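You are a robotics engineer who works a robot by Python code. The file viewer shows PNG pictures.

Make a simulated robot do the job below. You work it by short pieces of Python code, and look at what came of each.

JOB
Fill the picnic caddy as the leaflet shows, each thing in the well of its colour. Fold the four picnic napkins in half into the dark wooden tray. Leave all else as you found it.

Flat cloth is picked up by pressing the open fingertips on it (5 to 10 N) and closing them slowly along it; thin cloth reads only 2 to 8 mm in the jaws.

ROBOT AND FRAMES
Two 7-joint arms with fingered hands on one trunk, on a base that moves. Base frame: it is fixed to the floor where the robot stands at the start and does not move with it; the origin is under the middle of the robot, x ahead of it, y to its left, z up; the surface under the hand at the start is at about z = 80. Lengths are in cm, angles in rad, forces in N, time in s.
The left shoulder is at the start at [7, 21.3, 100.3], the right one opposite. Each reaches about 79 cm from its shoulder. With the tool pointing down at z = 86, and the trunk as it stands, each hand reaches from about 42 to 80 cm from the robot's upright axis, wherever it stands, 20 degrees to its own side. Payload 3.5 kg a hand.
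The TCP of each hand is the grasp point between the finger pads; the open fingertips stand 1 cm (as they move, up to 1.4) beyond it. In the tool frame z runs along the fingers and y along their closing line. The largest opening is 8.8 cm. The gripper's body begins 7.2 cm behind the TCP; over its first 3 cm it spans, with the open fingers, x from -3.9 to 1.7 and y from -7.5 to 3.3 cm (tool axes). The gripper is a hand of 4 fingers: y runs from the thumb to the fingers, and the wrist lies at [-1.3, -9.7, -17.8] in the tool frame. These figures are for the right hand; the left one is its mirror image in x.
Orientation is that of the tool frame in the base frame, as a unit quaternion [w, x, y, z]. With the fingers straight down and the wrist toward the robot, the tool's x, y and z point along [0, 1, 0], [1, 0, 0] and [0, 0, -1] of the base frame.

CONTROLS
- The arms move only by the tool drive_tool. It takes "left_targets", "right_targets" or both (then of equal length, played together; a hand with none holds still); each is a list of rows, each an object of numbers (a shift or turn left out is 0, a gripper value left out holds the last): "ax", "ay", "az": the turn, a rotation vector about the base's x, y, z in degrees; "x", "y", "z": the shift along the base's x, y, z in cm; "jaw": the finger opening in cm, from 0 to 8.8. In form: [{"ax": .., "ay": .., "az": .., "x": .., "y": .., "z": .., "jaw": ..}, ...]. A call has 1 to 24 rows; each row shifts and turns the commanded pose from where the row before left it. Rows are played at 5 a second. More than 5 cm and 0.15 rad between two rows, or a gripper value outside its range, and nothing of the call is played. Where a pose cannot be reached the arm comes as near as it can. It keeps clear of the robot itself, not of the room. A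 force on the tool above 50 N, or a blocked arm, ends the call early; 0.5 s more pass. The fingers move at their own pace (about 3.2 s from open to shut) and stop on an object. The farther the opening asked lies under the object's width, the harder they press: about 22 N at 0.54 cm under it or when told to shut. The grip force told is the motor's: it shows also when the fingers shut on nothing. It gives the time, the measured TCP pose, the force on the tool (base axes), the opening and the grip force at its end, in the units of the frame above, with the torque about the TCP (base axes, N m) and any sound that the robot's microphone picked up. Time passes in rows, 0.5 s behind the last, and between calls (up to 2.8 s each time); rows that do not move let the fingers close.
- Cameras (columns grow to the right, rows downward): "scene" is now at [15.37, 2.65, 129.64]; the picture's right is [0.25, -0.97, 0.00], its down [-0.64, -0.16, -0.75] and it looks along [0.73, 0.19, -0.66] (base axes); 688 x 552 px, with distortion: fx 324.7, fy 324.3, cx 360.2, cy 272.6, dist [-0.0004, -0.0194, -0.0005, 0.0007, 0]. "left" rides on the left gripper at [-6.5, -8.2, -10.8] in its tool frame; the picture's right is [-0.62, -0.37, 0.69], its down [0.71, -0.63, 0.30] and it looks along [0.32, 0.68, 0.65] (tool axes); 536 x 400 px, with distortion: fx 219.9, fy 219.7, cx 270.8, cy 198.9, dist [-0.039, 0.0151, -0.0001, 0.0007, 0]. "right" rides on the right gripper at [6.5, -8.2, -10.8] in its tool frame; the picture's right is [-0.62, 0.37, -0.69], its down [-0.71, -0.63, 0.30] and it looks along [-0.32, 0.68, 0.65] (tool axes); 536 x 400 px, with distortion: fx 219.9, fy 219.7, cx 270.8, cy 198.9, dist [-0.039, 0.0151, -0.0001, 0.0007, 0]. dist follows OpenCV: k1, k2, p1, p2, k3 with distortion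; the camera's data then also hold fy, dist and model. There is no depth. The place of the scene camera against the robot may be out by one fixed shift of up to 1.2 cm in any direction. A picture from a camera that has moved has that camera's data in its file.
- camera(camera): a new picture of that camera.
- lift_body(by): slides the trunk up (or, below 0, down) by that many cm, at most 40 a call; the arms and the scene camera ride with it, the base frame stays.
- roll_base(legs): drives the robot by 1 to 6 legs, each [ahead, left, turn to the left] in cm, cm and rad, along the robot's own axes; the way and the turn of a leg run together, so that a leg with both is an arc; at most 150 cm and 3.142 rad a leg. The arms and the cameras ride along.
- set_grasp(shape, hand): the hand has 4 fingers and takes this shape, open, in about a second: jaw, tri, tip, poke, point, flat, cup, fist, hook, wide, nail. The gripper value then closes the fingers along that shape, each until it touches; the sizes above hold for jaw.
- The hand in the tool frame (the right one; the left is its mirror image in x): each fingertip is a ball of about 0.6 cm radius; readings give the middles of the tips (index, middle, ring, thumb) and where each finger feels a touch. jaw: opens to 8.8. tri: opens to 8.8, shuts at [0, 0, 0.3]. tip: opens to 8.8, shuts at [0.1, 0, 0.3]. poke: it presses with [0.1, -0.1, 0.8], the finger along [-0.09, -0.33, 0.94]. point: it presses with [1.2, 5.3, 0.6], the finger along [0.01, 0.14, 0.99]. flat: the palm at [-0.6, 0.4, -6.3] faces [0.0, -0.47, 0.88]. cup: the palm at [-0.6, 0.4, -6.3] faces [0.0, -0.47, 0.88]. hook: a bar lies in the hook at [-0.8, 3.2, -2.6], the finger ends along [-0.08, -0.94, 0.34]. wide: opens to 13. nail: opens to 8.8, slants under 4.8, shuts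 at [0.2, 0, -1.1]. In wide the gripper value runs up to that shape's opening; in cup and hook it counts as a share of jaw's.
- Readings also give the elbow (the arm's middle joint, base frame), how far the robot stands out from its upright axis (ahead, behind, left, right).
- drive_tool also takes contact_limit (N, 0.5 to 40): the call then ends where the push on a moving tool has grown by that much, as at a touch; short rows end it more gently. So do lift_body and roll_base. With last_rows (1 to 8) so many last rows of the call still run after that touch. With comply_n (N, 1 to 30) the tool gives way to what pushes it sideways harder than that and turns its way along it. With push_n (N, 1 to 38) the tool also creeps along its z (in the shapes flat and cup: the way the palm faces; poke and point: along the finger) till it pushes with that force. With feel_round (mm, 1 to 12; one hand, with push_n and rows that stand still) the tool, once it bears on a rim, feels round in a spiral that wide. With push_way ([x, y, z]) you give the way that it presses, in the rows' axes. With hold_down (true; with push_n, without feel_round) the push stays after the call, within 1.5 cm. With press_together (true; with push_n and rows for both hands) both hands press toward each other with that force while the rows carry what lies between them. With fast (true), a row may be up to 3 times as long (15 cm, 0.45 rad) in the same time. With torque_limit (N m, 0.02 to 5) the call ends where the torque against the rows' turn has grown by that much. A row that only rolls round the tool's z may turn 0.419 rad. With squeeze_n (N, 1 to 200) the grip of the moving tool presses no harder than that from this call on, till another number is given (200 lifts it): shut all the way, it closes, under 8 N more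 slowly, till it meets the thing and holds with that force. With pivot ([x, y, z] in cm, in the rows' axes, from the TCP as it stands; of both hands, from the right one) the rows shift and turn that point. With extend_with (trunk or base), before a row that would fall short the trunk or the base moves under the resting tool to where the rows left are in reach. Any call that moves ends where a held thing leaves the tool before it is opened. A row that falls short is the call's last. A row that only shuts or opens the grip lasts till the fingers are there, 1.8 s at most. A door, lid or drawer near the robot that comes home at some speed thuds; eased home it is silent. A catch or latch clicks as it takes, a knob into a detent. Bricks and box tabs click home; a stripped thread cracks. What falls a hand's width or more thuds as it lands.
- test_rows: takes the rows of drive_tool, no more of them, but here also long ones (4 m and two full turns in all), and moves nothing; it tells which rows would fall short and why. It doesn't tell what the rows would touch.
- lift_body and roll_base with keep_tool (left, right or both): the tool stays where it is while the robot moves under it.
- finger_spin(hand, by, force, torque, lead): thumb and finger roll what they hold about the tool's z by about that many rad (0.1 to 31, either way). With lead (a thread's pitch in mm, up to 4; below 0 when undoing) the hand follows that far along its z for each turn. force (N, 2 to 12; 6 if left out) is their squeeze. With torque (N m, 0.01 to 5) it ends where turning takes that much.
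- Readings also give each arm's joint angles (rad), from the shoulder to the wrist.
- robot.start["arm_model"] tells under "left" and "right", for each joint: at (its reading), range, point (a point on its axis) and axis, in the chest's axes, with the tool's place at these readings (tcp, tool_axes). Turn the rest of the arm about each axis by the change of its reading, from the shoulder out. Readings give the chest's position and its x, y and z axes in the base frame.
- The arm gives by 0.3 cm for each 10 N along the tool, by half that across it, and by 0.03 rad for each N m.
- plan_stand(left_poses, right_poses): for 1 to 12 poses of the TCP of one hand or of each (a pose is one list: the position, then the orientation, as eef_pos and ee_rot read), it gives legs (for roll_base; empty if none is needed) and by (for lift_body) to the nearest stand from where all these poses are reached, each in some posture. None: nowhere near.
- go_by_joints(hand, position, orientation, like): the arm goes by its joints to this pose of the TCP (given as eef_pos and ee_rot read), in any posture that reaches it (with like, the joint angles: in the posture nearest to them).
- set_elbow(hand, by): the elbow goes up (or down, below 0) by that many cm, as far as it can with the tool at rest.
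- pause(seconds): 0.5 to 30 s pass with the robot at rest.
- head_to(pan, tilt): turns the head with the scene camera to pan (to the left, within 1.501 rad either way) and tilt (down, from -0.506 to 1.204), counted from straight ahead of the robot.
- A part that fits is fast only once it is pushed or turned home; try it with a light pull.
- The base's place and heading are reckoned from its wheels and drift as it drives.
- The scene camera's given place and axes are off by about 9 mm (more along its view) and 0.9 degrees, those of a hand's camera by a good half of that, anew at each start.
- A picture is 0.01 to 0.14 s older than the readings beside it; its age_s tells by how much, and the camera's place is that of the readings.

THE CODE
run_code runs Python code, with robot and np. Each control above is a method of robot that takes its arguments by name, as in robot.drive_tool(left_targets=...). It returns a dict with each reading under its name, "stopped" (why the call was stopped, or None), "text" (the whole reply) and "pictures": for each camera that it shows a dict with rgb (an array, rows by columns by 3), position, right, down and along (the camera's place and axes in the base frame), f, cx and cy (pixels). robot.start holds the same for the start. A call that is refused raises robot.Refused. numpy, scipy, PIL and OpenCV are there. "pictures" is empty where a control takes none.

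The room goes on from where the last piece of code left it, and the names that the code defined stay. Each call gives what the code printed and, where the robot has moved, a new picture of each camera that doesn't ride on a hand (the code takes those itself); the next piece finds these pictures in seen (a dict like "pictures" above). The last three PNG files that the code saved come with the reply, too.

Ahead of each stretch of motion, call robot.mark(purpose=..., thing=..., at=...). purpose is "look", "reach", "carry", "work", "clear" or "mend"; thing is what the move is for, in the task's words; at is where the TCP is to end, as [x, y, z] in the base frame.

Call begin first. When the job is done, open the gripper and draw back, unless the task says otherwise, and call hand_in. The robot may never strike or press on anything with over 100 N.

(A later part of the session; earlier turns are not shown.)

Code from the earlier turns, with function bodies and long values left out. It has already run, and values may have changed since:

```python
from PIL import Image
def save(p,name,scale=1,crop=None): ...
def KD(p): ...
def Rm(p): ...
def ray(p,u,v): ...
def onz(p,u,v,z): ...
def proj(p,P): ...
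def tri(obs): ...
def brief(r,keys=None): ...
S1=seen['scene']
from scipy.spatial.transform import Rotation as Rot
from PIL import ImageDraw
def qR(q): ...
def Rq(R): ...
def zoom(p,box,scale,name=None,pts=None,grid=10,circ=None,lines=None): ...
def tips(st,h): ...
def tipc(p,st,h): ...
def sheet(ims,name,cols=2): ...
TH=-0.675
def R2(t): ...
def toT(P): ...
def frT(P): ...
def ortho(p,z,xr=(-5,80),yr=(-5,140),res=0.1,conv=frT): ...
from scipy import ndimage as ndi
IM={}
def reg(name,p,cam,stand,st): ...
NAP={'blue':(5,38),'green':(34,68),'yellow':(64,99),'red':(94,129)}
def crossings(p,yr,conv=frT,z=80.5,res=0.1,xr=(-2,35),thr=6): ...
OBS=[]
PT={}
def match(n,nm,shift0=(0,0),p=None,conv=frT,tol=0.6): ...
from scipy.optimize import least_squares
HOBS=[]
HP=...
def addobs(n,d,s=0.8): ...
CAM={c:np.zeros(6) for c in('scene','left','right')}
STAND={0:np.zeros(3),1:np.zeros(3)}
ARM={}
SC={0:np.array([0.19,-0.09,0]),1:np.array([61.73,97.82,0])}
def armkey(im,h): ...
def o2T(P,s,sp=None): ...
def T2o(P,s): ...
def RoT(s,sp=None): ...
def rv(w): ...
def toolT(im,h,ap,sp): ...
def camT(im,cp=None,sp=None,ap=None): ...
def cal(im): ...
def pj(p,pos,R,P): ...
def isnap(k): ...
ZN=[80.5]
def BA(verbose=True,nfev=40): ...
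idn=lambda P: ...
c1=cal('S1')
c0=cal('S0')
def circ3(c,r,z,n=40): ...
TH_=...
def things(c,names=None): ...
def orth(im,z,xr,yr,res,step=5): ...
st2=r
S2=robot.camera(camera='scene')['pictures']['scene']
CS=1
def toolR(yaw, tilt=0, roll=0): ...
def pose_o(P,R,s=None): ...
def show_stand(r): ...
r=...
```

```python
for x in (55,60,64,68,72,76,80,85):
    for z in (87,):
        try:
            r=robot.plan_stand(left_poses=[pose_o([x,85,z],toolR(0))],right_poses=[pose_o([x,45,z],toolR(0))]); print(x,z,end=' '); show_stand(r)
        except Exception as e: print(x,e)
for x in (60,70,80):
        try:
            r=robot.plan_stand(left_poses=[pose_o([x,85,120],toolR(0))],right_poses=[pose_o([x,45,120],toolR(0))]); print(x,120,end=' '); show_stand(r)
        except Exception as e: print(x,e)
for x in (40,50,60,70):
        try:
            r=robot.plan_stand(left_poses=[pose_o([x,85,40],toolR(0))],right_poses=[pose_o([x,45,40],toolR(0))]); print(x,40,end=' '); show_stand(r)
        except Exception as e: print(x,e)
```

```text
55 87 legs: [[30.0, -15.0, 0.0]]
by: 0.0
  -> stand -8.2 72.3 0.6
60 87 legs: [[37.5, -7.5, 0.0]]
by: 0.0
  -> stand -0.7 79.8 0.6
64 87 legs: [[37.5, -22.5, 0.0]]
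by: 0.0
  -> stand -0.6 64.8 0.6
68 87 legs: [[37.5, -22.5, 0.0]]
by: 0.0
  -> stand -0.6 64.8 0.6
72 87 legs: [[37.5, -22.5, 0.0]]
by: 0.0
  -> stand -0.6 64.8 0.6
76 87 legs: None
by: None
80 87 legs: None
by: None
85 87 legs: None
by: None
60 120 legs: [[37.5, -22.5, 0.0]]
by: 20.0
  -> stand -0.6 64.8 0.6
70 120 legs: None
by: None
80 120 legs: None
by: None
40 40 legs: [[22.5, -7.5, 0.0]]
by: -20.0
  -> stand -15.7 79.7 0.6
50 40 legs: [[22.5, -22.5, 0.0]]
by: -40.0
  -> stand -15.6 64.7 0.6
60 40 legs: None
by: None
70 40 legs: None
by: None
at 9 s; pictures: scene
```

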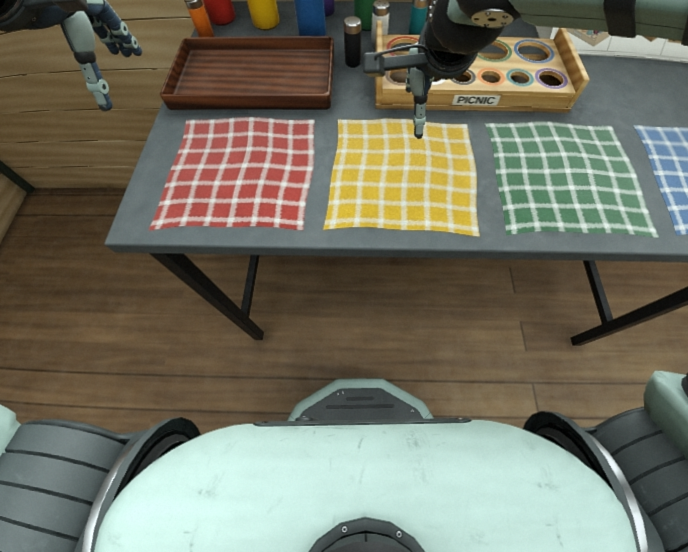

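```python
AM=robot.start['arm_model']
def fk(h,q,full=False):
    m=AM[h];R=np.eye(3);t=np.zeros(3);pts=[];axs=[]
    for i in range(7):
        p=np.array(m['point'][i]);a=np.array(m['axis'][i]);a=a/np.linalg.norm(a)
        pts.append(R@p+t);axs.append(R@a)
        Q=rv(a*(q[i]-m['at'][i]));t=t+R@(p-Q@p);R=R@Q
    P=R@np.array(m['tcp'])+t;Rt=R@np.array(m['tool_axes']).T
    return (P,Rt,np.array(pts),np.array(axs)) if full else (P,Rt)
def ik(h,P,R,q0,iters=150):
    rg=np.array(AM[h]['range']);q=np.array(q0,float);mid=rg.mean(1);half=(rg[:,1]-rg[:,0])/2
    for it in range(iters):
        p,Rt,pts,axs=fk(h,q,True)
        e=np.r_[(P-p)/30,Rot.from_matrix(R@Rt.T).as_rotvec()]
        J=np.r_[np.cross(axs,p-pts).T/30,axs.T]
        Ji=J.T@np.linalg.inv(J@J.T+2e-3*np.eye(6))
        g=-((q-mid)/half)**5*0.05 if it<iters-20 else np.zeros(7)
        dq=Ji@e+(np.eye(7)-Ji@J)@g; n=np.abs(dq).max()
        q=np.clip(q+dq*min(1,0.2/max(n,1e-9)),rg[:,0]+0.02,rg[:,1]-0.02)
    p,Rt,pts,axs=fk(h,q,True)
    return q,np.linalg.norm(P-p),np.degrees(Rot.from_matrix(R@Rt.T).magnitude()),np.min(half-np.abs(q-mid)),pts
WELL={'red':[46.75,76.7],'yellow':[46.6,67.6],'green':[46.5,58.5],'blue':[46.35,49.4],'brown':[37.6,78.4],'white':[37.5,72.1],'black':[37.4,66.2],'orange':[37.3,60.3],'teal':[37.2,54.5],'purple':[37.1,48.3]}
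def chk(stand,zc,jobs):
    for h,k,y1,y2 in jobs:
        s='%5s %6s'%(h,k)
        for xy,yaw in((PT['t_'+k][:2],y1),(WELL[k],y2)):
            for z in(87,99):
                A=R2(np.radians(stand[2])).T
                P=A@(np.array([xy[0]-stand[0],xy[1]-stand[1],z-zc]))-[0.3,0,0]
                q,ep,er,mg,pts=ik(h,P,A@toolR(yaw),AM[h]['at'],80)
                s+=' | e%.1f %.0f m%.2f el%.2f'%(ep,er,mg,q[3])
        print(s)
jobs=[('right','blue',35,0),('right','green',20,0),('left','yellow',5,-35),('left','red',12,-25),('right','teal',10,0),('left','orange',15,-35),('right','black',20,5),('right','white',20,10),('left','purple',-8,-50),('right','brown',8,15)]
chk((-2,84,0),108.3,jobs)
c0=cal('S0');c1=cal('S1')
zoom(S1,(0,0,688,340),2,'a.png',grid=50)
```

```text
right   blue | e0.0 0 m0.08 el0.79 | e0.0 0 m0.05 el0.72 | e0.0 0 m0.47 el2.04 | e0.0 0 m0.31 el1.97
right  green | e0.0 0 m0.34 el0.98 | e0.0 0 m0.31 el0.90 | e0.0 0 m0.36 el2.15 | e0.0 0 m0.37 el2.10
 left yellow | e0.0 0 m0.75 el1.21 | e0.0 0 m0.58 el1.12 | e0.0 0 m0.22 el1.45 | e0.0 0 m0.24 el1.40
 left    red | e0.0 0 m0.80 el0.84 | e0.0 0 m0.63 el0.69 | e0.0 0 m0.43 el1.75 | e0.0 0 m0.47 el1.71
right   teal | e0.0 0 m0.69 el1.56 | e0.0 0 m0.65 el1.50 | e0.0 0 m0.04 el2.47 | e0.0 0 m0.05 el2.42
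 left orange | e0.0 0 m0.71 el1.39 | e0.0 0 m0.50 el1.30 | e1.5 2 m0.02 el1.42 | e0.1 0 m0.02 el1.41
right  black | e0.0 0 m0.45 el1.75 | e0.0 0 m0.49 el1.70 | e1.7 2 m0.02 el2.49 | e0.0 0 m0.03 el2.48
right  white | e0.0 0 m0.57 el1.60 | e0.0 0 m0.59 el1.55 | e0.0 0 m0.03 el2.49 | e0.0 0 m0.08 el2.44
 left purple | e0.0 0 m0.46 el0.70 | e0.0 0 m0.38 el0.57 | e18.4 17 m0.02 el0.88 | e17.3 17 m0.02 el0.92
right  brown | e0.0 0 m0.55 el1.02 | e0.0 0 m0.51 el0.94 | e0.0 0 m0.12 el2.39 | e0.0 0 m0.17 el2.34
at 9 s; pictures: a.png
```

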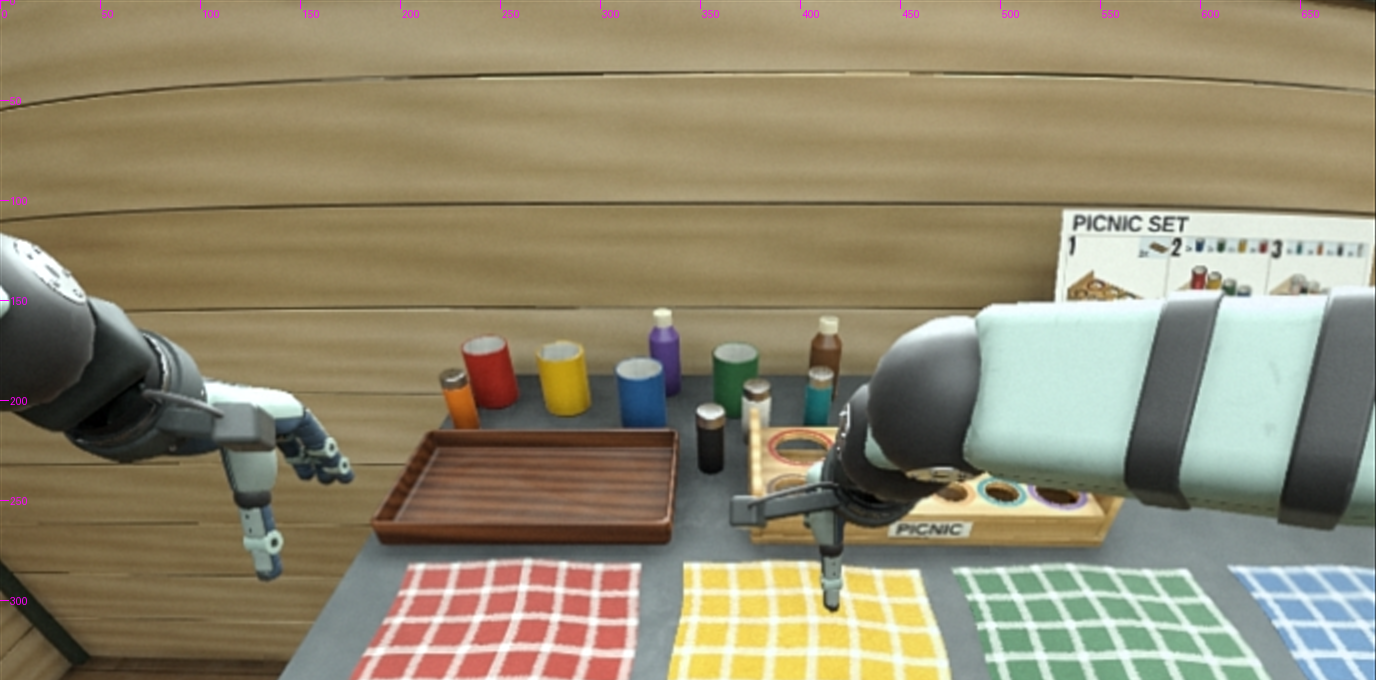

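```python
print('wall',onz(c1,42,331,0),onz(cal('S2'),35,189,0),onz(cal('S2'),100,188,0))
robot.mark(purpose='reach',thing='blue cup',at=list(map(float,T2o([53.4,75.5,101],1))))
r=robot.lift_body(by=8); brief(r,['eef_pos','chest'])
r=robot.roll_base(legs=[[36.2,-3.3,0]]); brief(r)
st=r
```

```text
wall [ 78.91 250.45   0.  ] [ 80.46 250.25   0.  ] [ 80.31 215.48   0.  ]
t 10.7 stopped None
  left_eef_pos [118.46, 88.9, 110.5]
  right_eef_pos [100.37, 56.61, 100.86]
  chest position [62.24, 97.57, 108.34]
t 13.9 stopped None
  left_eef_pos [145.26, 63.58, 110.49]
  left_ee_rot [-0.001, 0.898, 0.44, 0.001]
  left_contact_force [-0.2, -0.9, 0.1]
  left_ft_torque [0.1, -0.02, 0.05]
  left_grip_width 8.75
  left_gripper_force 0.0
  left_shape jaw
  left_fingertips [[-0.57, 4.84, 0.29], [0.87, 5.02, 0.3], [2.26, 4.92, -0.06], [0.04, -5.02, 0.11]]
  left_joint angles [2.712, 0.82, 0.949, 1.773, 1.271, -0.269, -0.679]
  left_elbow [128.11, 93.99, 127.5]
  right_eef_pos [127.21, 31.33, 100.84]
  right_ee_rot [0.0, 0.901, 0.434, 0.0]
  right_contact_force [0.1, -0.1, -0.2]
  right_ft_torque [0.0, 0.0, 0.01]
  right_grip_width 8.78
  right_gripper_force 0.1
  right_shape jaw
  right_fingertips [[0.52, 4.87, 0.19], [-0.96, 5.11, 0.28], [-2.29, 5.01, 0.06], [0.0, -4.99, 0.07]]
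  right_joint angles [2.477, 0.236, 0.846, 1.717, 0.887, -0.159, -0.12]
  right_elbow [93.49, 35.59, 130.21]
  trunk travel left (down, up) [-64.7, 19.3]
  robot x, y, heading [88.69, 72.39, -0.664]
  stands out [62.0, 26.0, 49.0, 33.0]
  chest position [89.05, 72.29, 108.33]
  head pan, tilt [0.002, 1.119]
at 14 s; pictures: scene
```

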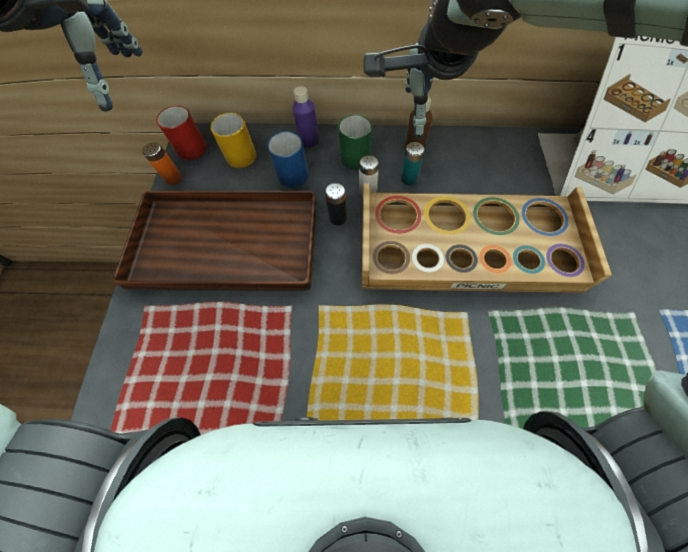

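```python
def newstand(st):
    global CS
    s=max(STAND)+1; x,y,h=st['robot x, y, heading']; c=np.array([x,y,0.])
    # carry the last correction over
    w=frT(o2T(c,CS)); SC[s]=c; STAND[s]=np.array([w[0]-x,w[1]-y,STAND[CS][2]]); CS=s; return s
def snap(tag,st,cams=('scene','left','right'),ak=None):
    for c in cams:
        p=robot.camera(camera=c)['pictures'][c]; n=c[0].upper()+tag
        reg(n,p,c,CS,st); IM[n]['ak']=ak or tag
def matchn(n,nms=None,shift0=(0,0)):
    for nm in (nms or NAP): match(n,nm,shift0,p=cal(n),conv=idn)
newstand(st); snap('3',st,ak='start')
matchn('S2');matchn('S3',['green','yellow','red'])
BA()
sheet([orth('S3',84.7,(30,54),(40,86),0.04),orth('R3',84.7,(30,54),(40,86),0.04)],'a.png',1)
zoom(cal('S3'),(130,75,450,235),4.5,'b.png',lines=things(cal('S3')))
sheet([zoom(cal(n),(0,0,536,400),1.6,lines=things(cal(n)),grid=50) for n in('L3','R3')],'c.png')
```

```text
S2 blue 10 17 [ 0.4  -0.74]
S2 green 48 56 [ 0.35 -0.49]
S2 yellow 40 53 [0.43 0.01]
S2 red 47 47 [0.3  0.16]
S3 green 28 33 [ 0.25 -0.24]
S3 yellow 25 34 [0.22 0.06]
S3 red 28 29 [0.18 0.28]
it 8 chi2 102.94871035080219 1787 ZN [np.float64(79.96446728268671)] [0.23]
scene [ 0.44  0.16 -0.16] [-0.52  0.51  0.89] sd [0.06 0.05 0.05] [0.05 0.04 0.02]
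left [-0.3   0.21  1.15] [ 0.06 -0.07  0.4 ] sd [0.05 0.06 0.13] [0.17 0.12 0.15]
right [-0.44  0.26  0.55] [-0.06 -0.09 -0.41] sd [0.05 0.06 0.14] [0.17 0.13 0.17]
stand 0 [ 0.05 -0.65] 0.7337316301078599
stand 1 [-0.  0.] -5.5469081828310905e-06
stand 2 [ 0.11 -0.03] -0.004087636329405927
('left', 'start') [-0.2  -0.73 -0.17] [-0.21  0.06  0.08]
('right', 'start') [-0.31 -0.75 -0.2 ] [-0.19 -0.07  0.38]
L0 91 0.19 | L1 48 0.17 | R0 31 0.09 | R1 63 0.18 | S0 118 0.15 | S1 168 0.18 | S2 145 0.09 | S3 81 0.23 | hand 0.51
at 14 s; pictures: a.png, b.png, c.png
```

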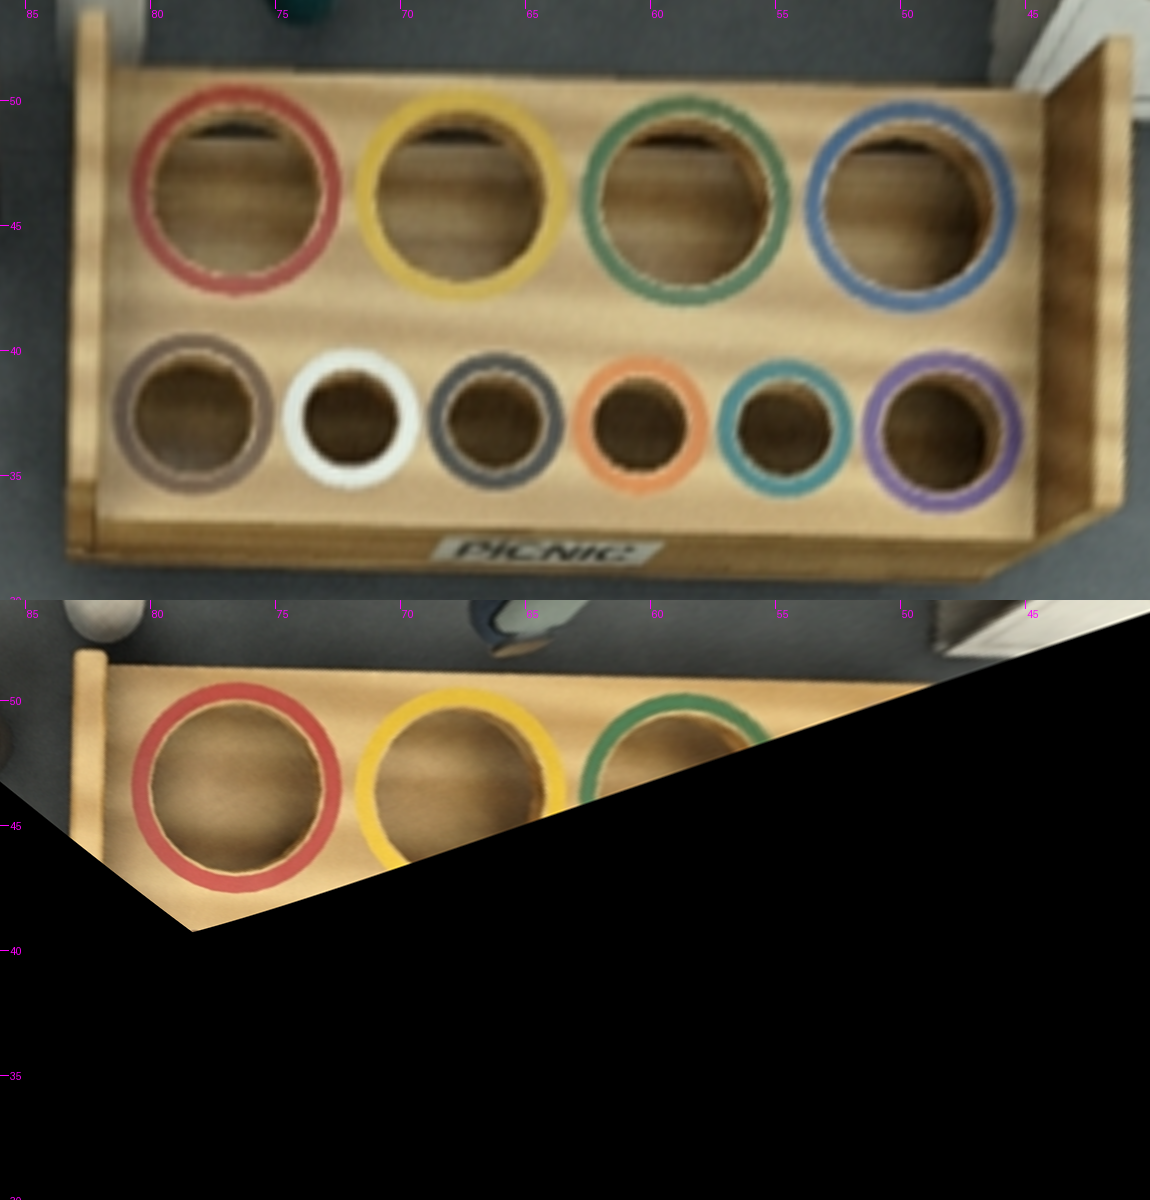

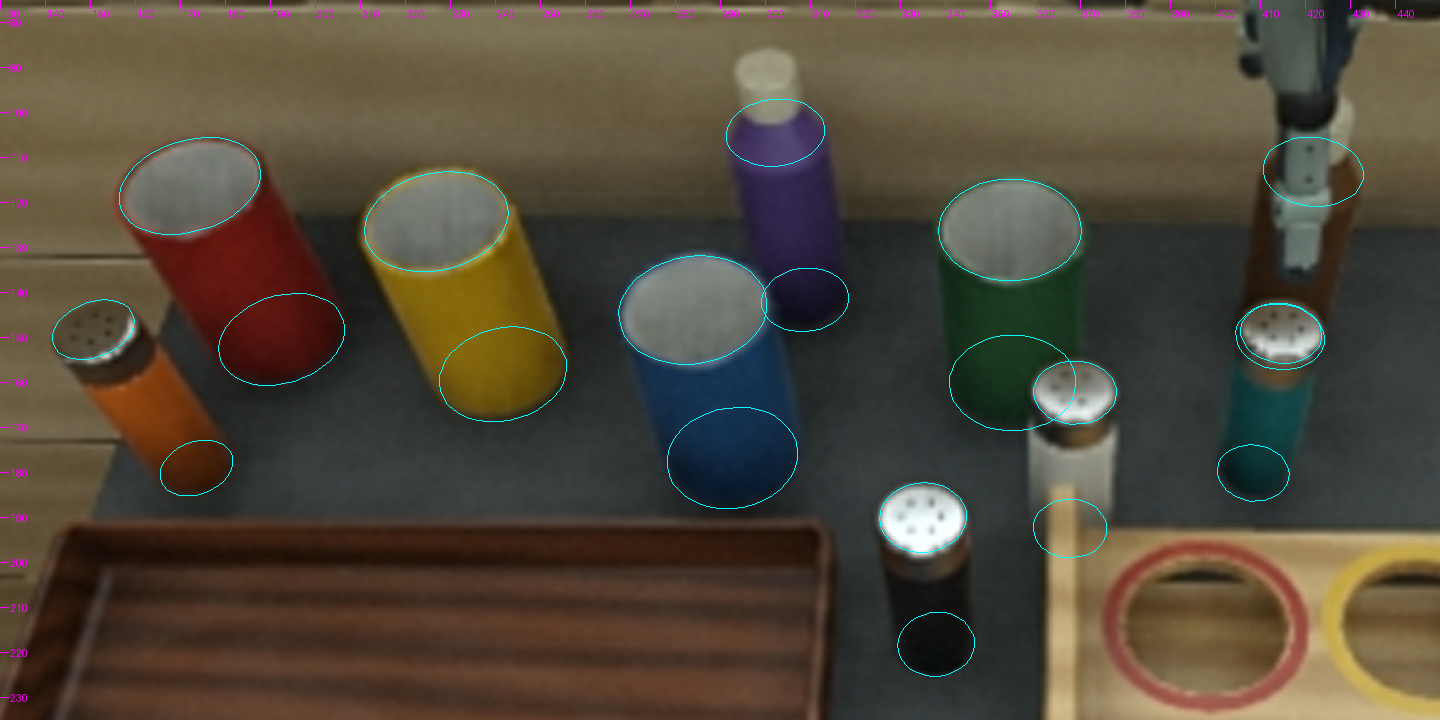

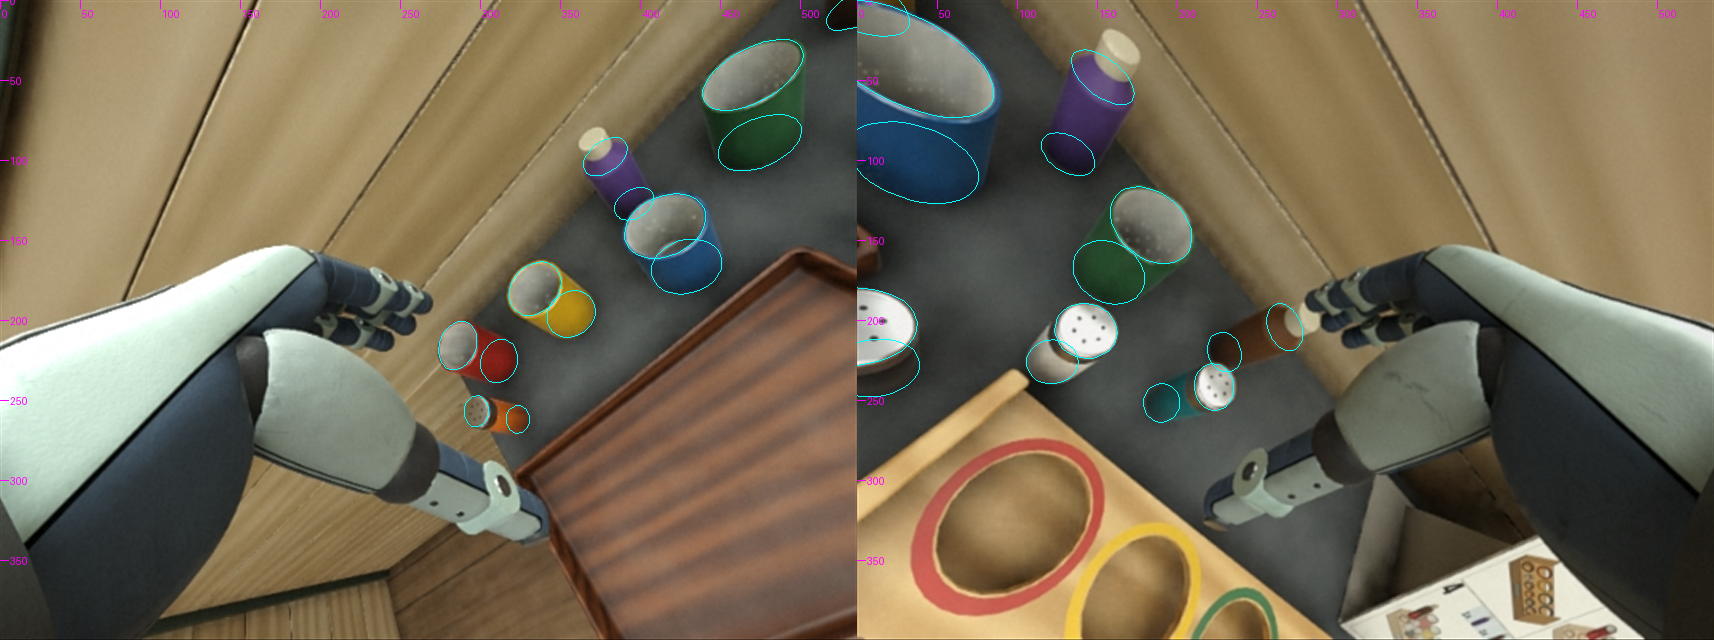

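```python
import inspect
WELL={'red':[46.4,76.56],'yellow':[46.2,67.56],'green':[45.96,58.56],'blue':[45.76,49.56],'brown':[37.48,78.24],'white':[37.28,71.96],'black':[37.16,66.16],'orange':[37.0,60.36],'teal':[36.88,54.6],'purple':[36.72,48.28]}
RO={k:(4.2 if k in('red','yellow','green','blue') else 3.2 if k in('brown','purple') else 2.75) for k in WELL}
ZP=[84.7]
def samp(img,uv):
    return np.stack([ndi.map_coordinates(img[...,c],[uv[...,1],uv[...,0]],order=1,mode='constant',cval=np.nan) for c in range(3)],-1)
def ringfit(c,xy,z,r0,search=0.6,band=0.45,n=72,mask=None,minfrac=0.3):
    # fits the outer edge of a coloured ring (or any round edge) in the plane z
    img=np.asarray(c['rgb'],float);t=np.linspace(0,2*np.pi,n,endpoint=False);xy=np.array(xy[:2],float);r=r0
    R=Rm(c).T;pos=np.array(c['position'])
    for it,s in enumerate((search,min(search,0.35),0.25)):
        rr=np.arange(-s-0.12,s+0.121,0.02)+r
        P=np.stack([xy[0]+rr[None]*np.cos(t)[:,None],xy[1]+rr[None]*np.sin(t)[:,None],np.full((n,len(rr)),z)],-1)
        uv=pj(c,pos,R,P.reshape(-1,3)).reshape(n,-1,2);v=samp(img,uv)
        g=np.linalg.norm(ndi.gaussian_filter1d(v,2.5,axis=1,order=1),axis=2)[:,6:-6];g=np.nan_to_num(g)
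        j=g.argmax(1);e=rr[6:-6][j];w=g.max(1);ok=(w>1.0)&(j>0)&(j<g.shape[1]-1)
        if mask is not None: ok&=mask(uv[:,len(rr)//2])
        if ok.sum()<n*minfrac: return None
        E=np.c_[xy[0]+e*np.cos(t),xy[1]+e*np.sin(t)][ok]
        best=None;rs=np.random.RandomState(0)
        for k in range(150):
            a,b=E[rs.choice(len(E),2,replace=False)];d=np.linalg.norm(a-b)
            if d<r*0.7 or d>1.95*r: continue
            m=(a+b)/2;nn=np.array([-(b-a)[1],(b-a)[0]])/d*np.sqrt(r*r-d*d/4);cc=m+nn if np.linalg.norm(m+nn-xy)<np.linalg.norm(m-nn-xy) else m-nn
            sc=np.exp(-((np.linalg.norm(E-cc,axis=1)-r)/0.08)**2).sum()
            if best is None or sc>best[0]: best=(sc,cc)
        if best is None: return None
        f=least_squares(lambda p:np.r_[np.linalg.norm(E-p[:2],axis=1)-p[2],(p[2]-r0)*1.0],np.r_[best[1],r],loss='cauchy',f_scale=0.04)
        xy=f.x[:2];r=f.x[2];inl=(np.abs(f.fun[:-1])<0.08).sum()/n
    return xy,r,inl
for n in('S3','S2','R3','R1'):
    c=cal(n)
    for k in WELL:
        f=ringfit(c,WELL[k],ZP[0],RO[k],0.45)
        if f and f[2]>0.55: print(n,k,f[0],round(f[1],2),round(f[2],2))
```

```text
S3 red [46.38 76.57] 4.2 0.96
S3 yellow [46.19 67.59] 4.24 0.76
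S3 green [45.95 58.6 ] 4.19 0.97
S3 blue [45.75 49.62] 4.2 1.0
S3 brown [37.43 78.26] 3.23 1.0
S3 white [37.29 71.98] 2.75 0.93
S3 black [37.15 66.19] 2.72 0.97
S3 orange [37.02 60.39] 2.72 0.88
S3 teal [36.88 54.62] 2.71 0.97
S3 purple [36.73 48.33] 3.22 1.0
S2 blue [45.57 49.64] 4.21 0.83
S2 black [36.94 66.22] 2.69 0.6
S2 orange [36.88 60.42] 2.73 0.76
S2 teal [36.72 54.64] 2.71 0.89
S2 purple [36.55 48.35] 3.23 0.9
R3 red [46.51 76.56] 4.21 1.0
R3 yellow [46.29 67.61] 4.21 0.65
R1 red [46.2 76.6] 4.18 0.65
R1 brown [37.3 78.3] 3.21 0.94
at 14 s; pictures: none, as the robot has not moved
```

```python
src='''
def jacT(st,h,stand):
    p,Rt,pts,axs=fk(h,st[h+'_joint angles'],True)
    A=RoT(stand)@R2(st['robot x, y, heading'][2])
    J=np.zeros((6,10));J[:3,:7]=A@np.cross(axs,p-pts).T;J[3:,:7]=A@axs.T;J[:3,7:]=A
    return J
def armerr(im,h,ap=None,jp=None):
    if ('J',h) not in im: im[('J',h)]=jacT(im['st'],h,im['stand'])
    ap=ARM.get(armkey(im,h),np.zeros(6)) if ap is None else ap
    return im[('J',h)]@(JO[h] if jp is None else jp)+ap
def toolT(im,h,ae=None,sp=None):
    ae=armerr(im,h) if ae is None else ae
    st=im['st'];A=RoT(im['stand'],sp)
    return o2T(st[h+'_eef_pos'],im['stand'],sp)+ae[:3], rv(ae[3:])@A@qR(st[h+'_ee_rot'])
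def camT(im,cp=None,sp=None,ae=None):
    cp=CAM[im['cam']] if cp is None else cp; sp=STAND[im['stand']] if sp is None else sp
    p=im['p']
    if 'R0' not in im: im['R0']=Rm(p).T
    R=im['R0']; pos=np.array(p['position'])+R@cp[:3]; R=R@rv(cp[3:6])
    if len(cp)>6: pos=pos+R2(im['st']['robot x, y, heading'][2])@cp[6:9]
    pos=o2T(pos,im['stand'],sp); R=RoT(im['stand'],sp)@R
    if im['cam']!='scene':
        if ae is None: ae=armerr(im,im['cam'])
        t=o2T(im['st'][im['cam']+'_eef_pos'],im['stand'],sp); Q=rv(ae[3:]); pos=t+Q@(pos-t)+ae[:3]; R=Q@R
    return pos,R
def BA(verbose=True,nfev=15,show=()):
    from collections import Counter
    cnt=Counter(o[1] for o in OBS)
    for k in cnt:
        if k not in PT and cnt[k]>=2: PT[k]=tri([(cal(o[0]),o[2],o[3]) for o in OBS if o[1]==k])[0]
    use=[o for o in OBS if cnt[o[1]]>=2]
    pn=sorted({o[1] for o in use}); idx={};x0=[]
    def add(k,v): idx[k]=slice(len(x0),len(x0)+len(v)); x0.extend(v)
    imn=sorted({o[0] for o in use}|{o[0] for o in HOBS})
    for c in CAM: add(('c',c),CAM[c])
    for s in STAND: add(('s',s),STAND[s])
    for h in JO: add(('j',h),JO[h])
    aks={armkey(IM[n],IM[n]['cam']) for n in imn if IM[n]['cam']!='scene'}|{armkey(IM[o[0]],o[1]) for o in HOBS}
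    for a in aks: add(('a',a),ARM.get(a,np.zeros(6)))
    for k in HP: add(('h',k),HP[k])
    add('zn',ZN); add('zp',ZP); ng=len(x0)
    for k in pn: add(('p',k),PT[k])
    x0=np.array(x0,float); pi={k:i for i,k in enumerate(pn)}
    by={n:[o for o in use if o[0]==n] for n in imn}
    arr={n:(np.array([pi[o[1]] for o in by[n]],int),np.array([o[2:4] for o in by[n]]).reshape(-1,2),np.array([o[4] for o in by[n]])) for n in imn}
    nap=np.array([pi[k] for k in pn if isnap(k)],int); wl=np.array([pi[k] for k in pn if k.startswith('w_')],int)
    def res(x):
        P=x[ng:].reshape(-1,3);out=[];cp={}
        AE=lambda im,h: armerr(im,h,x[idx[('a',armkey(im,h))]],x[idx[('j',h)]])
        for n in imn:
            im=IM[n];ae=None if im['cam']=='scene' else AE(im,im['cam'])
            cp[n]=camT(im,x[idx[('c',im['cam'])]],x[idx[('s',im['stand'])]],ae)
            j,uv,s=arr[n]
            if len(j): out.append(((pj(im['p'],*cp[n],P[j])-uv)/s[:,None]).ravel())
        tl={}
        for n,h,k,u,v,s in HOBS:
            im=IM[n]
            if (n,h) not in tl: tl[(n,h)]=toolT(im,h,AE(im,h),x[idx[('s',im['stand'])]])
            t,R=tl[(n,h)]
            q=np.array(im['st'][h+'_fingertips'][{'i':0,'m':1,'r':2}[k]]) if k in 'imr' else x[idx[('h',k)]]*[1 if h=='right' else -1,1,1]
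            out.append((pj(im['p'],*cp[n],(t+R@q)[None])[0]-[u,v])/s)
        e=np.concatenate(out); e=e/(1+(e/2.5)**2)**0.25
        pr=[(P[nap,2]-x[idx['zn']])/0.3,(P[wl,2]-x[idx['zp']])/0.02]
        for c in CAM: pr.append(x[idx[('c',c)]]/(np.array([.6,.6,.9,.01,.01,.01,.6,.6,.6]) if c=='scene' else np.array([.4,.4,.6,.006,.006,.006])))
        for s in STAND: pr.append(x[idx[('s',s)]]/(np.array([.01,.01,1e-4]) if s==1 else np.array([3,3,.03])))
        for h in JO: pr.append(x[idx[('j',h)]]/np.array([.004]*7+[.15]*3))
        for a in aks: pr.append(x[idx[('a',a)]]/np.array([.08,.08,.08,.002,.002,.002]))
        return np.concatenate([e]+pr)
    x=x0.copy();lam=1e-6;r0=res(x)
    own=np.full(len(r0),-1);k=0
    for n in imn:
        j=arr[n][0];own[k:k+2*len(j)]=np.repeat(j,2);k+=2*len(j)
    nobs=k;k+=2*len(HOBS);own[k:k+len(nap)]=nap;k+=len(nap);own[k:k+len(wl)]=wl;rows=np.nonzero(own>=0)[0]
    for it in range(nfev):
        J=np.zeros((len(r0),len(x)))
        for i in range(ng):
            y=x.copy();y[i]+=1e-5;J[:,i]=(res(y)-r0)/1e-5
        for a in range(3):
            y=x.copy();y[ng+a::3]+=1e-5;d=(res(y)-r0)/1e-5;J[rows,ng+3*own[rows]+a]=d[rows]
        H=J.T@J;g=J.T@r0
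        for tr in range(8):
            dx=-np.linalg.solve(H+lam*np.diag(np.diag(H))+1e-9*np.eye(len(x)),g);r1=res(x+dx)
            if r1@r1<r0@r0: break
            lam*=10
        gain=r0@r0-r1@r1
        if gain<=0: break
        x=x+dx;r0=r1;lam=max(lam/10,1e-9)
        if gain<0.1: break
    for c in CAM: CAM[c]=x[idx[('c',c)]]
    for s in STAND: STAND[s]=x[idx[('s',s)]]
    for h in JO: JO[h]=x[idx[('j',h)]]
    for a in aks: ARM[a]=x[idx[('a',a)]]
    for k in HP: HP[k]=x[idx[('h',k)]]
    for k in pn: PT[k]=x[idx[('p',k)]]
    ZN[0]=x[idx['zn']][0];ZP[0]=x[idx['zp']][0]
    for k in WELL:
        if 'w_'+k in PT: WELL[k]=PT['w_'+k][:2]
    k=0;rms={}
    for n in imn:
        m=2*len(arr[n][0]);rms[n]=(m//2,float(np.round(np.sqrt(np.mean(r0[k:k+m]**2)),2)) if m else 0);k+=m
    print('BA chi2 %.0f/%d table %.2f plate %.2f'%(r0@r0,len(r0),ZN[0],ZP[0]),{n:rms[n] for n in rms if verbose or n in show})
    if verbose:
        for c in CAM: print(c,CAM[c][:3],np.degrees(CAM[c][3:6]),CAM[c][6:])
        for s in STAND: print('stand',s,STAND[s][:2],np.degrees(STAND[s][2]))
        for h in JO: print(h,np.degrees(JO[h][:7]),JO[h][7:])
    for n in show:
        if IM[n]['cam']!='scene':
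            a=armerr(IM[n],IM[n]['cam']);print(n,'arm error',a[:3],np.degrees(a[3:]),'own',ARM.get(armkey(IM[n],IM[n]['cam']),np.zeros(6))[:3])
'''
JO={'left':np.zeros(10),'right':np.zeros(10)}
exec(src)
CAM['scene']=np.r_[CAM['scene'],0,0,0]
for a in ARM: ARM[a]=np.zeros(6)
# well and rim observations from the fits (cameras as calibrated before the change are close enough: the fit re-finds the edge)
OBS[:]=[o for o in OBS if not(o[1].startswith('w_') and o[0] in('R1','S1'))]
BA(False)
def addwells(n,names=None,inl=0.55,sig=0.4,search=0.45):
    c=cal(n);got=[]
    for k in names or WELL:
        f=ringfit(c,WELL[k],ZP[0],RO[k],search)
        if f and f[2]>inl and abs(f[1]-RO[k])<0.15:
            u,v=proj(c,[f[0][0],f[0][1],ZP[0]])[0];OBS.append((n,'w_'+k,u,v,sig));got.append((k,np.round(f[0]-WELL[k],2).tolist(),round(f[2],2)))
    print(n,got)
WELL={'red':[46.4,76.56],'yellow':[46.2,67.56],'green':[45.96,58.56],'blue':[45.76,49.56],'brown':[37.48,78.24],'white':[37.28,71.96],'black':[37.16,66.16],'orange':[37.0,60.36],'teal':[36.88,54.6],'purple':[36.72,48.28]}
for n in('S3','S2','R3','R1'): addwells(n)
RT={k:(3.0 if k in('red','yellow','green','blue') else 1.2 if k in('brown','purple') else 1.62) for k in WELL}
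def addtops(n,names=None,inl=0.5,sig=0.6,search=0.4,dry=False):
    c=cal(n);got=[]
    for k in names or WELL:
        P=PT['t_'+k];f=ringfit(c,P,P[2],RT[k],search)
        if f and f[2]>inl and abs(f[1]-RT[k])<0.2:
            u,v=proj(c,[f[0][0],f[0][1],P[2]])[0]
            if not dry: OBS.append((n,'t_'+k,u,v,sig))
            got.append((k,np.round(f[0]-P[:2],2).tolist(),round(f[1],2),round(f[2],2)))
    print(n,got)
for n in('S3','L3','R3'): addtops(n,dry=True)
```

```text
BA chi2 161/1812 table 79.61 plate 84.28 {}
S3 [('red', [0.45, 0.17], np.float64(0.94)), ('yellow', [0.48, 0.06], np.float64(0.76)), ('green', [0.48, -0.05], np.float64(0.97)), ('blue', [0.48, -0.16], np.float64(0.99)), ('brown', [0.31, 0.2], np.float64(1.0)), ('white', [0.37, 0.1], np.float64(0.94)), ('black', [0.36, 0.03], np.float64(0.97)), ('orange', [0.39, -0.07], np.float64(0.88)), ('teal', [0.37, -0.16], np.float64(0.96)), ('purple', [0.39, -0.22], np.float64(1.0))]
S2 [('blue', [0.34, -0.15], np.float64(0.86)), ('black', [0.23, 0.04], np.float64(0.6)), ('orange', [0.32, -0.05], np.float64(0.76)), ('teal', [0.28, -0.16], np.float64(0.86)), ('purple', [0.27, -0.22], np.float64(0.93))]
R3 [('red', [0.53, 0.17], np.float64(1.0))]
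R1 [('red', [0.29, 0.22], np.float64(0.69)), ('brown', [0.23, 0.24], np.float64(0.94))]
S3 [('red', [-0.06, 0.12], np.float64(3.07), np.float64(0.86)), ('yellow', [0.18, 0.24], np.float64(3.17), np.float64(0.72)), ('green', [0.03, -0.02], np.float64(3.05), np.float64(0.74)), ('blue', [0.08, 0.02], np.float64(3.17), np.float64(0.76)), ('white', [0.13, 0.06], np.float64(1.67), np.float64(0.89)), ('black', [-0.04, 0.06], np.float64(1.65), np.float64(0.76)), ('orange', [-0.03, 0.27], np.float64(1.8), np.float64(0.75)), ('teal', [0.22, -0.02], np.float64(1.68), np.float64(0.79)), ('purple', [0.04, 0.04], np.float64(1.35), np.float64(0.78))]
L3 [('red', [-0.19, 0.02], np.float64(3.14), np.float64(0.57)), ('green', [0.1, -0.05], np.float64(3.07), np.float64(0.62)), ('blue', [0.06, -0.04], np.float64(3.1), np.float64(0.65)), ('orange', [-0.18, 0.14], np.float64(1.81), np.float64(0.85)), ('purple', [0.14, 0.06], np.float64(1.3), np.float64(0.79))]
R3 [('blue', [0.04, 0.13], np.float64(3.07), np.float64(0.53)), ('brown', [0.02, 0.03], np.float64(1.34), np.float64(0.53)), ('white', [-0.03, 0.05], np.float64(1.7), np.float64(0.89)), ('teal', [0.06, -0.02], np.float64(1.7), np.float64(0.79)), ('purple', [0.12, 0.08], np.float64(1.32), np.float64(0.97))]
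at 14 s; pictures: none, as the robot has not moved
```

```python
RT={k:(3.1 if k in('red','yellow','green','blue') else 1.32 if k in('brown','purple') else 1.69) for k in WELL}
for n in('S3','L3','R3'): addtops(n)
BA(True,show=('L3','R3'))
for k in WELL: print(k,PT['t_'+k],WELL[k])
ST={k:v for k,v in st.items() if k!='pictures'}
def upd(r):
    for k,v in r.items():
        if k!='pictures': ST[k]=v
    return r
LASTQ={}
def told(h):  # told TCP pose in the table frame
    return o2T(ST[h+'_eef_pos'],CS),RoT(CS)@qR(ST[h+'_ee_rot'])
def chest():
    return o2T(ST['chest position'],CS),RoT(CS)@np.array(ST['chest axes']).T
def prederr(h,P,R):
    c,A=chest();q,ep,er,mg,pts=ik(h,A.T@(P-c),A.T@R,ST[h+'_joint angles'],60)
    s=dict(ST);s[h+'_joint angles']=q
    return jacT(s,h,CS)@JO[h]
def cmd(h,P,R,e=None):
    P=np.array(P,float);e=prederr(h,P,R) if e is None else e
    return P-e[:3],rv(-e[3:])@R
def true(h):
    P,R=told(h);e=jacT(ST,h,CS)@JO[h];return P+e[:3],rv(e[3:])@R
from scipy.spatial.transform import Slerp
def plan(h,wps,v=4.0,w=0.125,blend=3.0,n=None,start=None,ease=(2.0,2.5)):
    # wps: (P,R,jaw) in told table coordinates; returns poses row by row, corners rounded
    P0,R0=start or told(h);Ps=[P0];Rs=[R0];Js=[np.nan]
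    for P,R,j in wps: Ps.append(np.array(P,float));Rs.append(Rs[-1] if R is None else R);Js.append(np.nan if j is None else j)
    seg=[max(np.linalg.norm(Ps[i+1]-Ps[i])/v,Rot.from_matrix(Rs[i+1]@Rs[i].T).magnitude()/w,1e-3) for i in range(len(wps))]
    s=np.r_[0,np.cumsum(seg)];N=600;u=np.linspace(0,s[-1],N)
    P=np.stack([np.interp(u,s,np.array(Ps)[:,k]) for k in range(3)],1);Q=Slerp(s,Rot.from_matrix(Rs))(u).as_quat()
    for i in range(1,N):
        if Q[i]@Q[i-1]<0: Q[i]*=-1
    m=int(min(N//2-1,blend/v/s[-1]*N))
    if m>1 and len(wps)>1:
        def sm(X): 
            Y=np.r_[2*X[0]-X[m:0:-1],X,2*X[-1]-X[-2:-m-2:-1]];return ndi.uniform_filter1d(Y,2*m+1,axis=0)[m:-m]
        P=sm(P);Q=sm(Q)
    a,b=ease;n=n or max(1,int(np.ceil(s[-1]+(a+b)/2*min(1,s[-1]/2))))
    t=np.linspace(0,n,2001);vel=np.minimum(1,np.minimum((t+0.15)/max(a,1e-6),(n-t+0.15)/max(b,1e-6)));f=np.cumsum(vel);f=(f-f[0])/(f[-1]-f[0])
    uu=np.interp(np.arange(1,n+1),t,f)*s[-1];out=[]
    for x in uu:
        p=np.array([np.interp(x,u,P[:,k]) for k in range(3)]);q=np.array([np.interp(x,u,Q[:,k]) for k in range(4)])
        i=min(int(np.searchsorted(s,x-1e-9)),len(wps));i=max(i,1)
        out.append((p,Rot.from_quat(q).as_matrix(),None if np.isnan(Js[i]) else Js[i]))
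    return out
def torows(h,poses,start=None):
    P,R=start or told(h);A=RoT(CS).T;rows=[]
    for p,r,j in poses:
        d=A@(p-P);w=np.degrees(A@Rot.from_matrix(r@R.T).as_rotvec())
        row=dict(x=float(d[0]),y=float(d[1]),z=float(d[2]),ax=float(w[0]),ay=float(w[1]),az=float(w[2]))
        if j is not None: row['jaw']=float(j)
        rows.append(row);P,R=p,r
    return rows
def rep(hs,r=None):
    for h in hs:
        P,R=true(h);y=R[:,1]
        print(h,'t',ST['time'],'true',P,'yaw %.1f'%np.degrees(np.arctan2(y[1],y[0])),'z',R[:,2],'F',RoT(CS)@ST[h+'_contact_force'],'w',ST[h+'_grip_width'],'g',ST[h+'_gripper_force'],'stop',ST['stopped'])
def drive(poses,test=True,dry=False,**kw):
    # poses: {hand: list of poses}
    n=max(len(p) for p in poses.values());rows={}
    for h,p in poses.items():
        rr=torows(h,p);rows[h+'_targets']=rr+[{'x':0.} for _ in range(n-len(rr))]
    if test and n<=24:
        t=robot.test_rows(**rows)['text']
        if dry or 'short' in t.lower() and 'no row' not in t.lower(): print('TEST:',t)
        if dry: return None
    for i in range(0,n,24):
        r=upd(robot.drive_tool(**{k:v[i:i+24] for k,v in rows.items()},**kw))
        if r['stopped']: break
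    extra=[l for l in r['text'].split('\n') if any(s in l.lower() for s in('sound','touch','short','heard','left the'))]
    if extra: print(extra)
    rep(poses.keys());return r
def mark(purpose,thing,P): robot.mark(purpose=purpose,thing=thing,at=[float(v) for v in T2o(P,CS)])
mark('reach','blue cup',PT['t_blue']-[0,0,2])
r=upd(robot.set_grasp(shape='tri',hand='right'));print(r['right_fingertips'],r['right_grip_width'])
P=PT['t_blue'];g=cmd('right',[P[0],P[1],P[2]+3.5],toolR(35))
ps=plan('right',[(g[0]+[-1,-2,3.5],g[1],8.8),(g[0],g[1],8.8)]);print(len(ps));drive({'right':ps},dry=True)
```

```text
S3 [('red', [-0.06, 0.12], np.float64(3.08), np.float64(0.88)), ('green', [0.01, -0.03], np.float64(3.07), np.float64(0.69)), ('blue', [0.08, 0.02], np.float64(3.17), np.float64(0.76)), ('white', [0.14, 0.06], np.float64(1.67), np.float64(0.86)), ('black', [-0.04, 0.07], np.float64(1.65), np.float64(0.78)), ('orange', [-0.03, 0.26], np.float64(1.8), np.float64(0.76)), ('teal', [0.22, -0.02], np.float64(1.68), np.float64(0.79)), ('purple', [0.04, 0.04], np.float64(1.35), np.float64(0.79))]
L3 [('red', [-0.18, 0.02], np.float64(3.13), np.float64(0.56)), ('yellow', [0.12, 0.14], np.float64(3.22), np.float64(0.65)), ('green', [0.1, -0.05], np.float64(3.07), np.float64(0.62)), ('blue', [0.06, -0.04], np.float64(3.1), np.float64(0.67)), ('orange', [-0.17, 0.14], np.float64(1.81), np.float64(0.85)), ('purple', [0.14, 0.06], np.float64(1.3), np.float64(0.82))]
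R3 [('green', [0.04, -0.01], np.float64(3.09), np.float64(0.71)), ('blue', [0.04, 0.13], np.float64(3.08), np.float64(0.54)), ('brown', [0.01, 0.02], np.float64(1.34), np.float64(0.53)), ('white', [-0.03, 0.05], np.float64(1.7), np.float64(0.9)), ('teal', [0.07, -0.02], np.float64(1.7), np.float64(0.78)), ('purple', [0.12, 0.08], np.float64(1.32), np.float64(0.97))]
BA chi2 169/1890 table 79.68 plate 84.23 {'L0': (91, 0.22), 'L1': (48, 0.19), 'L3': (6, 0.23), 'R0': (31, 0.14), 'R1': (63, 0.2), 'R3': (7, 0.12), 'S0': (118, 0.21), 'S1': (167, 0.22), 'S2': (150, 0.12), 'S3': (99, 0.23)}
scene [ 1.81  0.29 -0.04] [-0.66  0.5   0.86] [-0.3   1.65  0.53]
left [-0.35  0.19  1.13] [0.04 0.08 0.22] []
right [-0.42  0.34  0.62] [ 0.21 -0.11 -0.3 ] []
stand 0 [-0.62 -1.27] 0.6268711677356475
stand 1 [0. 0.] 7.52320235196621e-07
stand 2 [ 0.45 -0.33] 0.0062823729649060635
left [-0.04 -0.01 -0.07  0.02  0.05  0.04 -0.04] [ 0.01  0.04 -0.03]
right [-0.05 -0.03 -0.07  0.17 -0.02 -0.04 -0.22] [ 0.01 -0.14 -0.01]
L3 arm error [-0.26 -0.18 -0.11] [-0.01  0.16  0.04] own [-0.26 -0.26 -0.01]
R3 arm error [-0.4  -0.42 -0.17] [-0.4   0.3   0.31] own [-0.31 -0.25 -0.  ]
red [ 67.92 121.74  88.49] [46.88 76.73]
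yellow [ 65.73 110.22  88.52] [46.71 67.61]
green [64.87 84.78 88.54] [46.46 58.49]
blue [60.1  98.24 88.54] [46.26 49.37]
brown [67.73 71.33 92.18] [37.81 78.46]
white [55.69 82.13 88.23] [37.65 72.07]
black [49.23 88.27 88.17] [37.52 66.19]
orange [ 59.59 124.15  88.07] [37.41 60.29]
teal [59.04 73.26 88.35] [37.26 54.42]
purple [70.57 95.43 92.12] [37.12 48.04]
[[0.77, 4.94, 0.15], [-0.69, 4.98, 0.29], [-2.03, -0.6, -4.25], [0.0, -4.99, 0.07]] 8.64
9
TEST: every row is in reach
right fingertips at the last pose, as now bent (base frame): [[150.1, 45.9, 92.1], [150.1, 44.5, 92.0], [144.4, 43.5, 96.5], [140.2, 45.9, 92.2]]
at 15 s; pictures: scene
```

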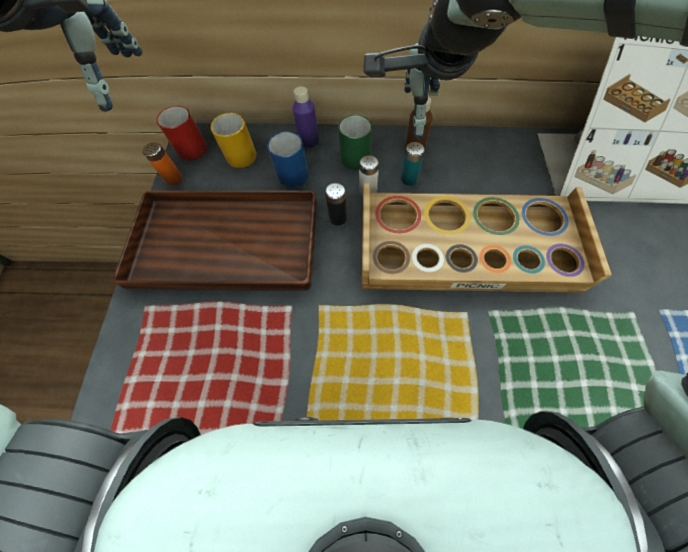

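```python
src=src.replace("if len(cp)>6: pos=pos+R2(im['st']['robot x, y, heading'][2])@cp[6:9]","if len(cp)>6: pos=pos+R2(im['st']['robot x, y, heading'][2])@cp[6:9]+np.r_[cp[9:11],0]").replace("[.6,.6,.9,.01,.01,.01,.6,.6,.6]","[.6,.6,.9,.01,.01,.01,.5,.5,.6,.7,.7]")
exec(src);CAM['scene']=np.r_[CAM['scene'],0,0]
BA(True,show=('L3','R3'),nfev=30)
for k in WELL: print(k,PT['t_'+k],WELL[k])
```

```text
BA chi2 84/1892 table 80.01 plate 84.58 {'L0': (91, 0.2), 'L1': (48, 0.2), 'L3': (6, 0.18), 'R0': (31, 0.1), 'R1': (63, 0.18), 'R3': (7, 0.12), 'S0': (118, 0.17), 'S1': (167, 0.18), 'S2': (150, 0.09), 'S3': (99, 0.22)}
scene [ 0.36  0.17 -0.14] [-0.54  0.52  0.89] [-0.12 -0.12  0.17  0.7   0.49]
left [-0.34  0.19  1.09] [0.06 0.08 0.23] []
right [-0.45  0.3   0.55] [ 0.09 -0.04 -0.29] []
stand 0 [-0.05 -0.64] 0.6858891315903337
stand 1 [-0.  0.] -3.994826916742232e-06
stand 2 [ 0.16 -0.08] -0.0016021201095212918
left [-0.05 -0.   -0.07  0.02  0.03  0.03 -0.07] [ 0.03  0.06 -0.01]
right [-0.02 -0.11  0.02  0.16 -0.02 -0.04 -0.18] [-0.02 -0.05  0.  ]
L3 arm error [ 0.03  0.1  -0.1 ] [ 0.03  0.09 -0.  ] own [ 0.01 -0.01 -0.  ]
R3 arm error [-0.15  0.02 -0.11] [-0.3   0.15  0.38] own [-0.01  0.    0.  ]
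red [ 67.54 121.81  88.88] [46.73 77.27]
yellow [ 65.37 110.42  88.91] [46.55 68.25]
green [64.53 85.23 88.89] [46.3  59.22]
blue [59.83 98.56 88.87] [46.09 50.19]
brown [67.33 71.91 92.51] [37.73 79.  ]
white [55.44 82.62 88.58] [37.58 72.68]
black [49.02 88.69 88.51] [37.44 66.86]
orange [ 59.32 124.21  88.44] [37.33 61.02]
teal [58.74 73.84 88.7 ] [37.18 55.21]
purple [70.18 95.77 92.44] [37.02 48.89]
at 15 s; pictures: none, as the robot has not moved
```

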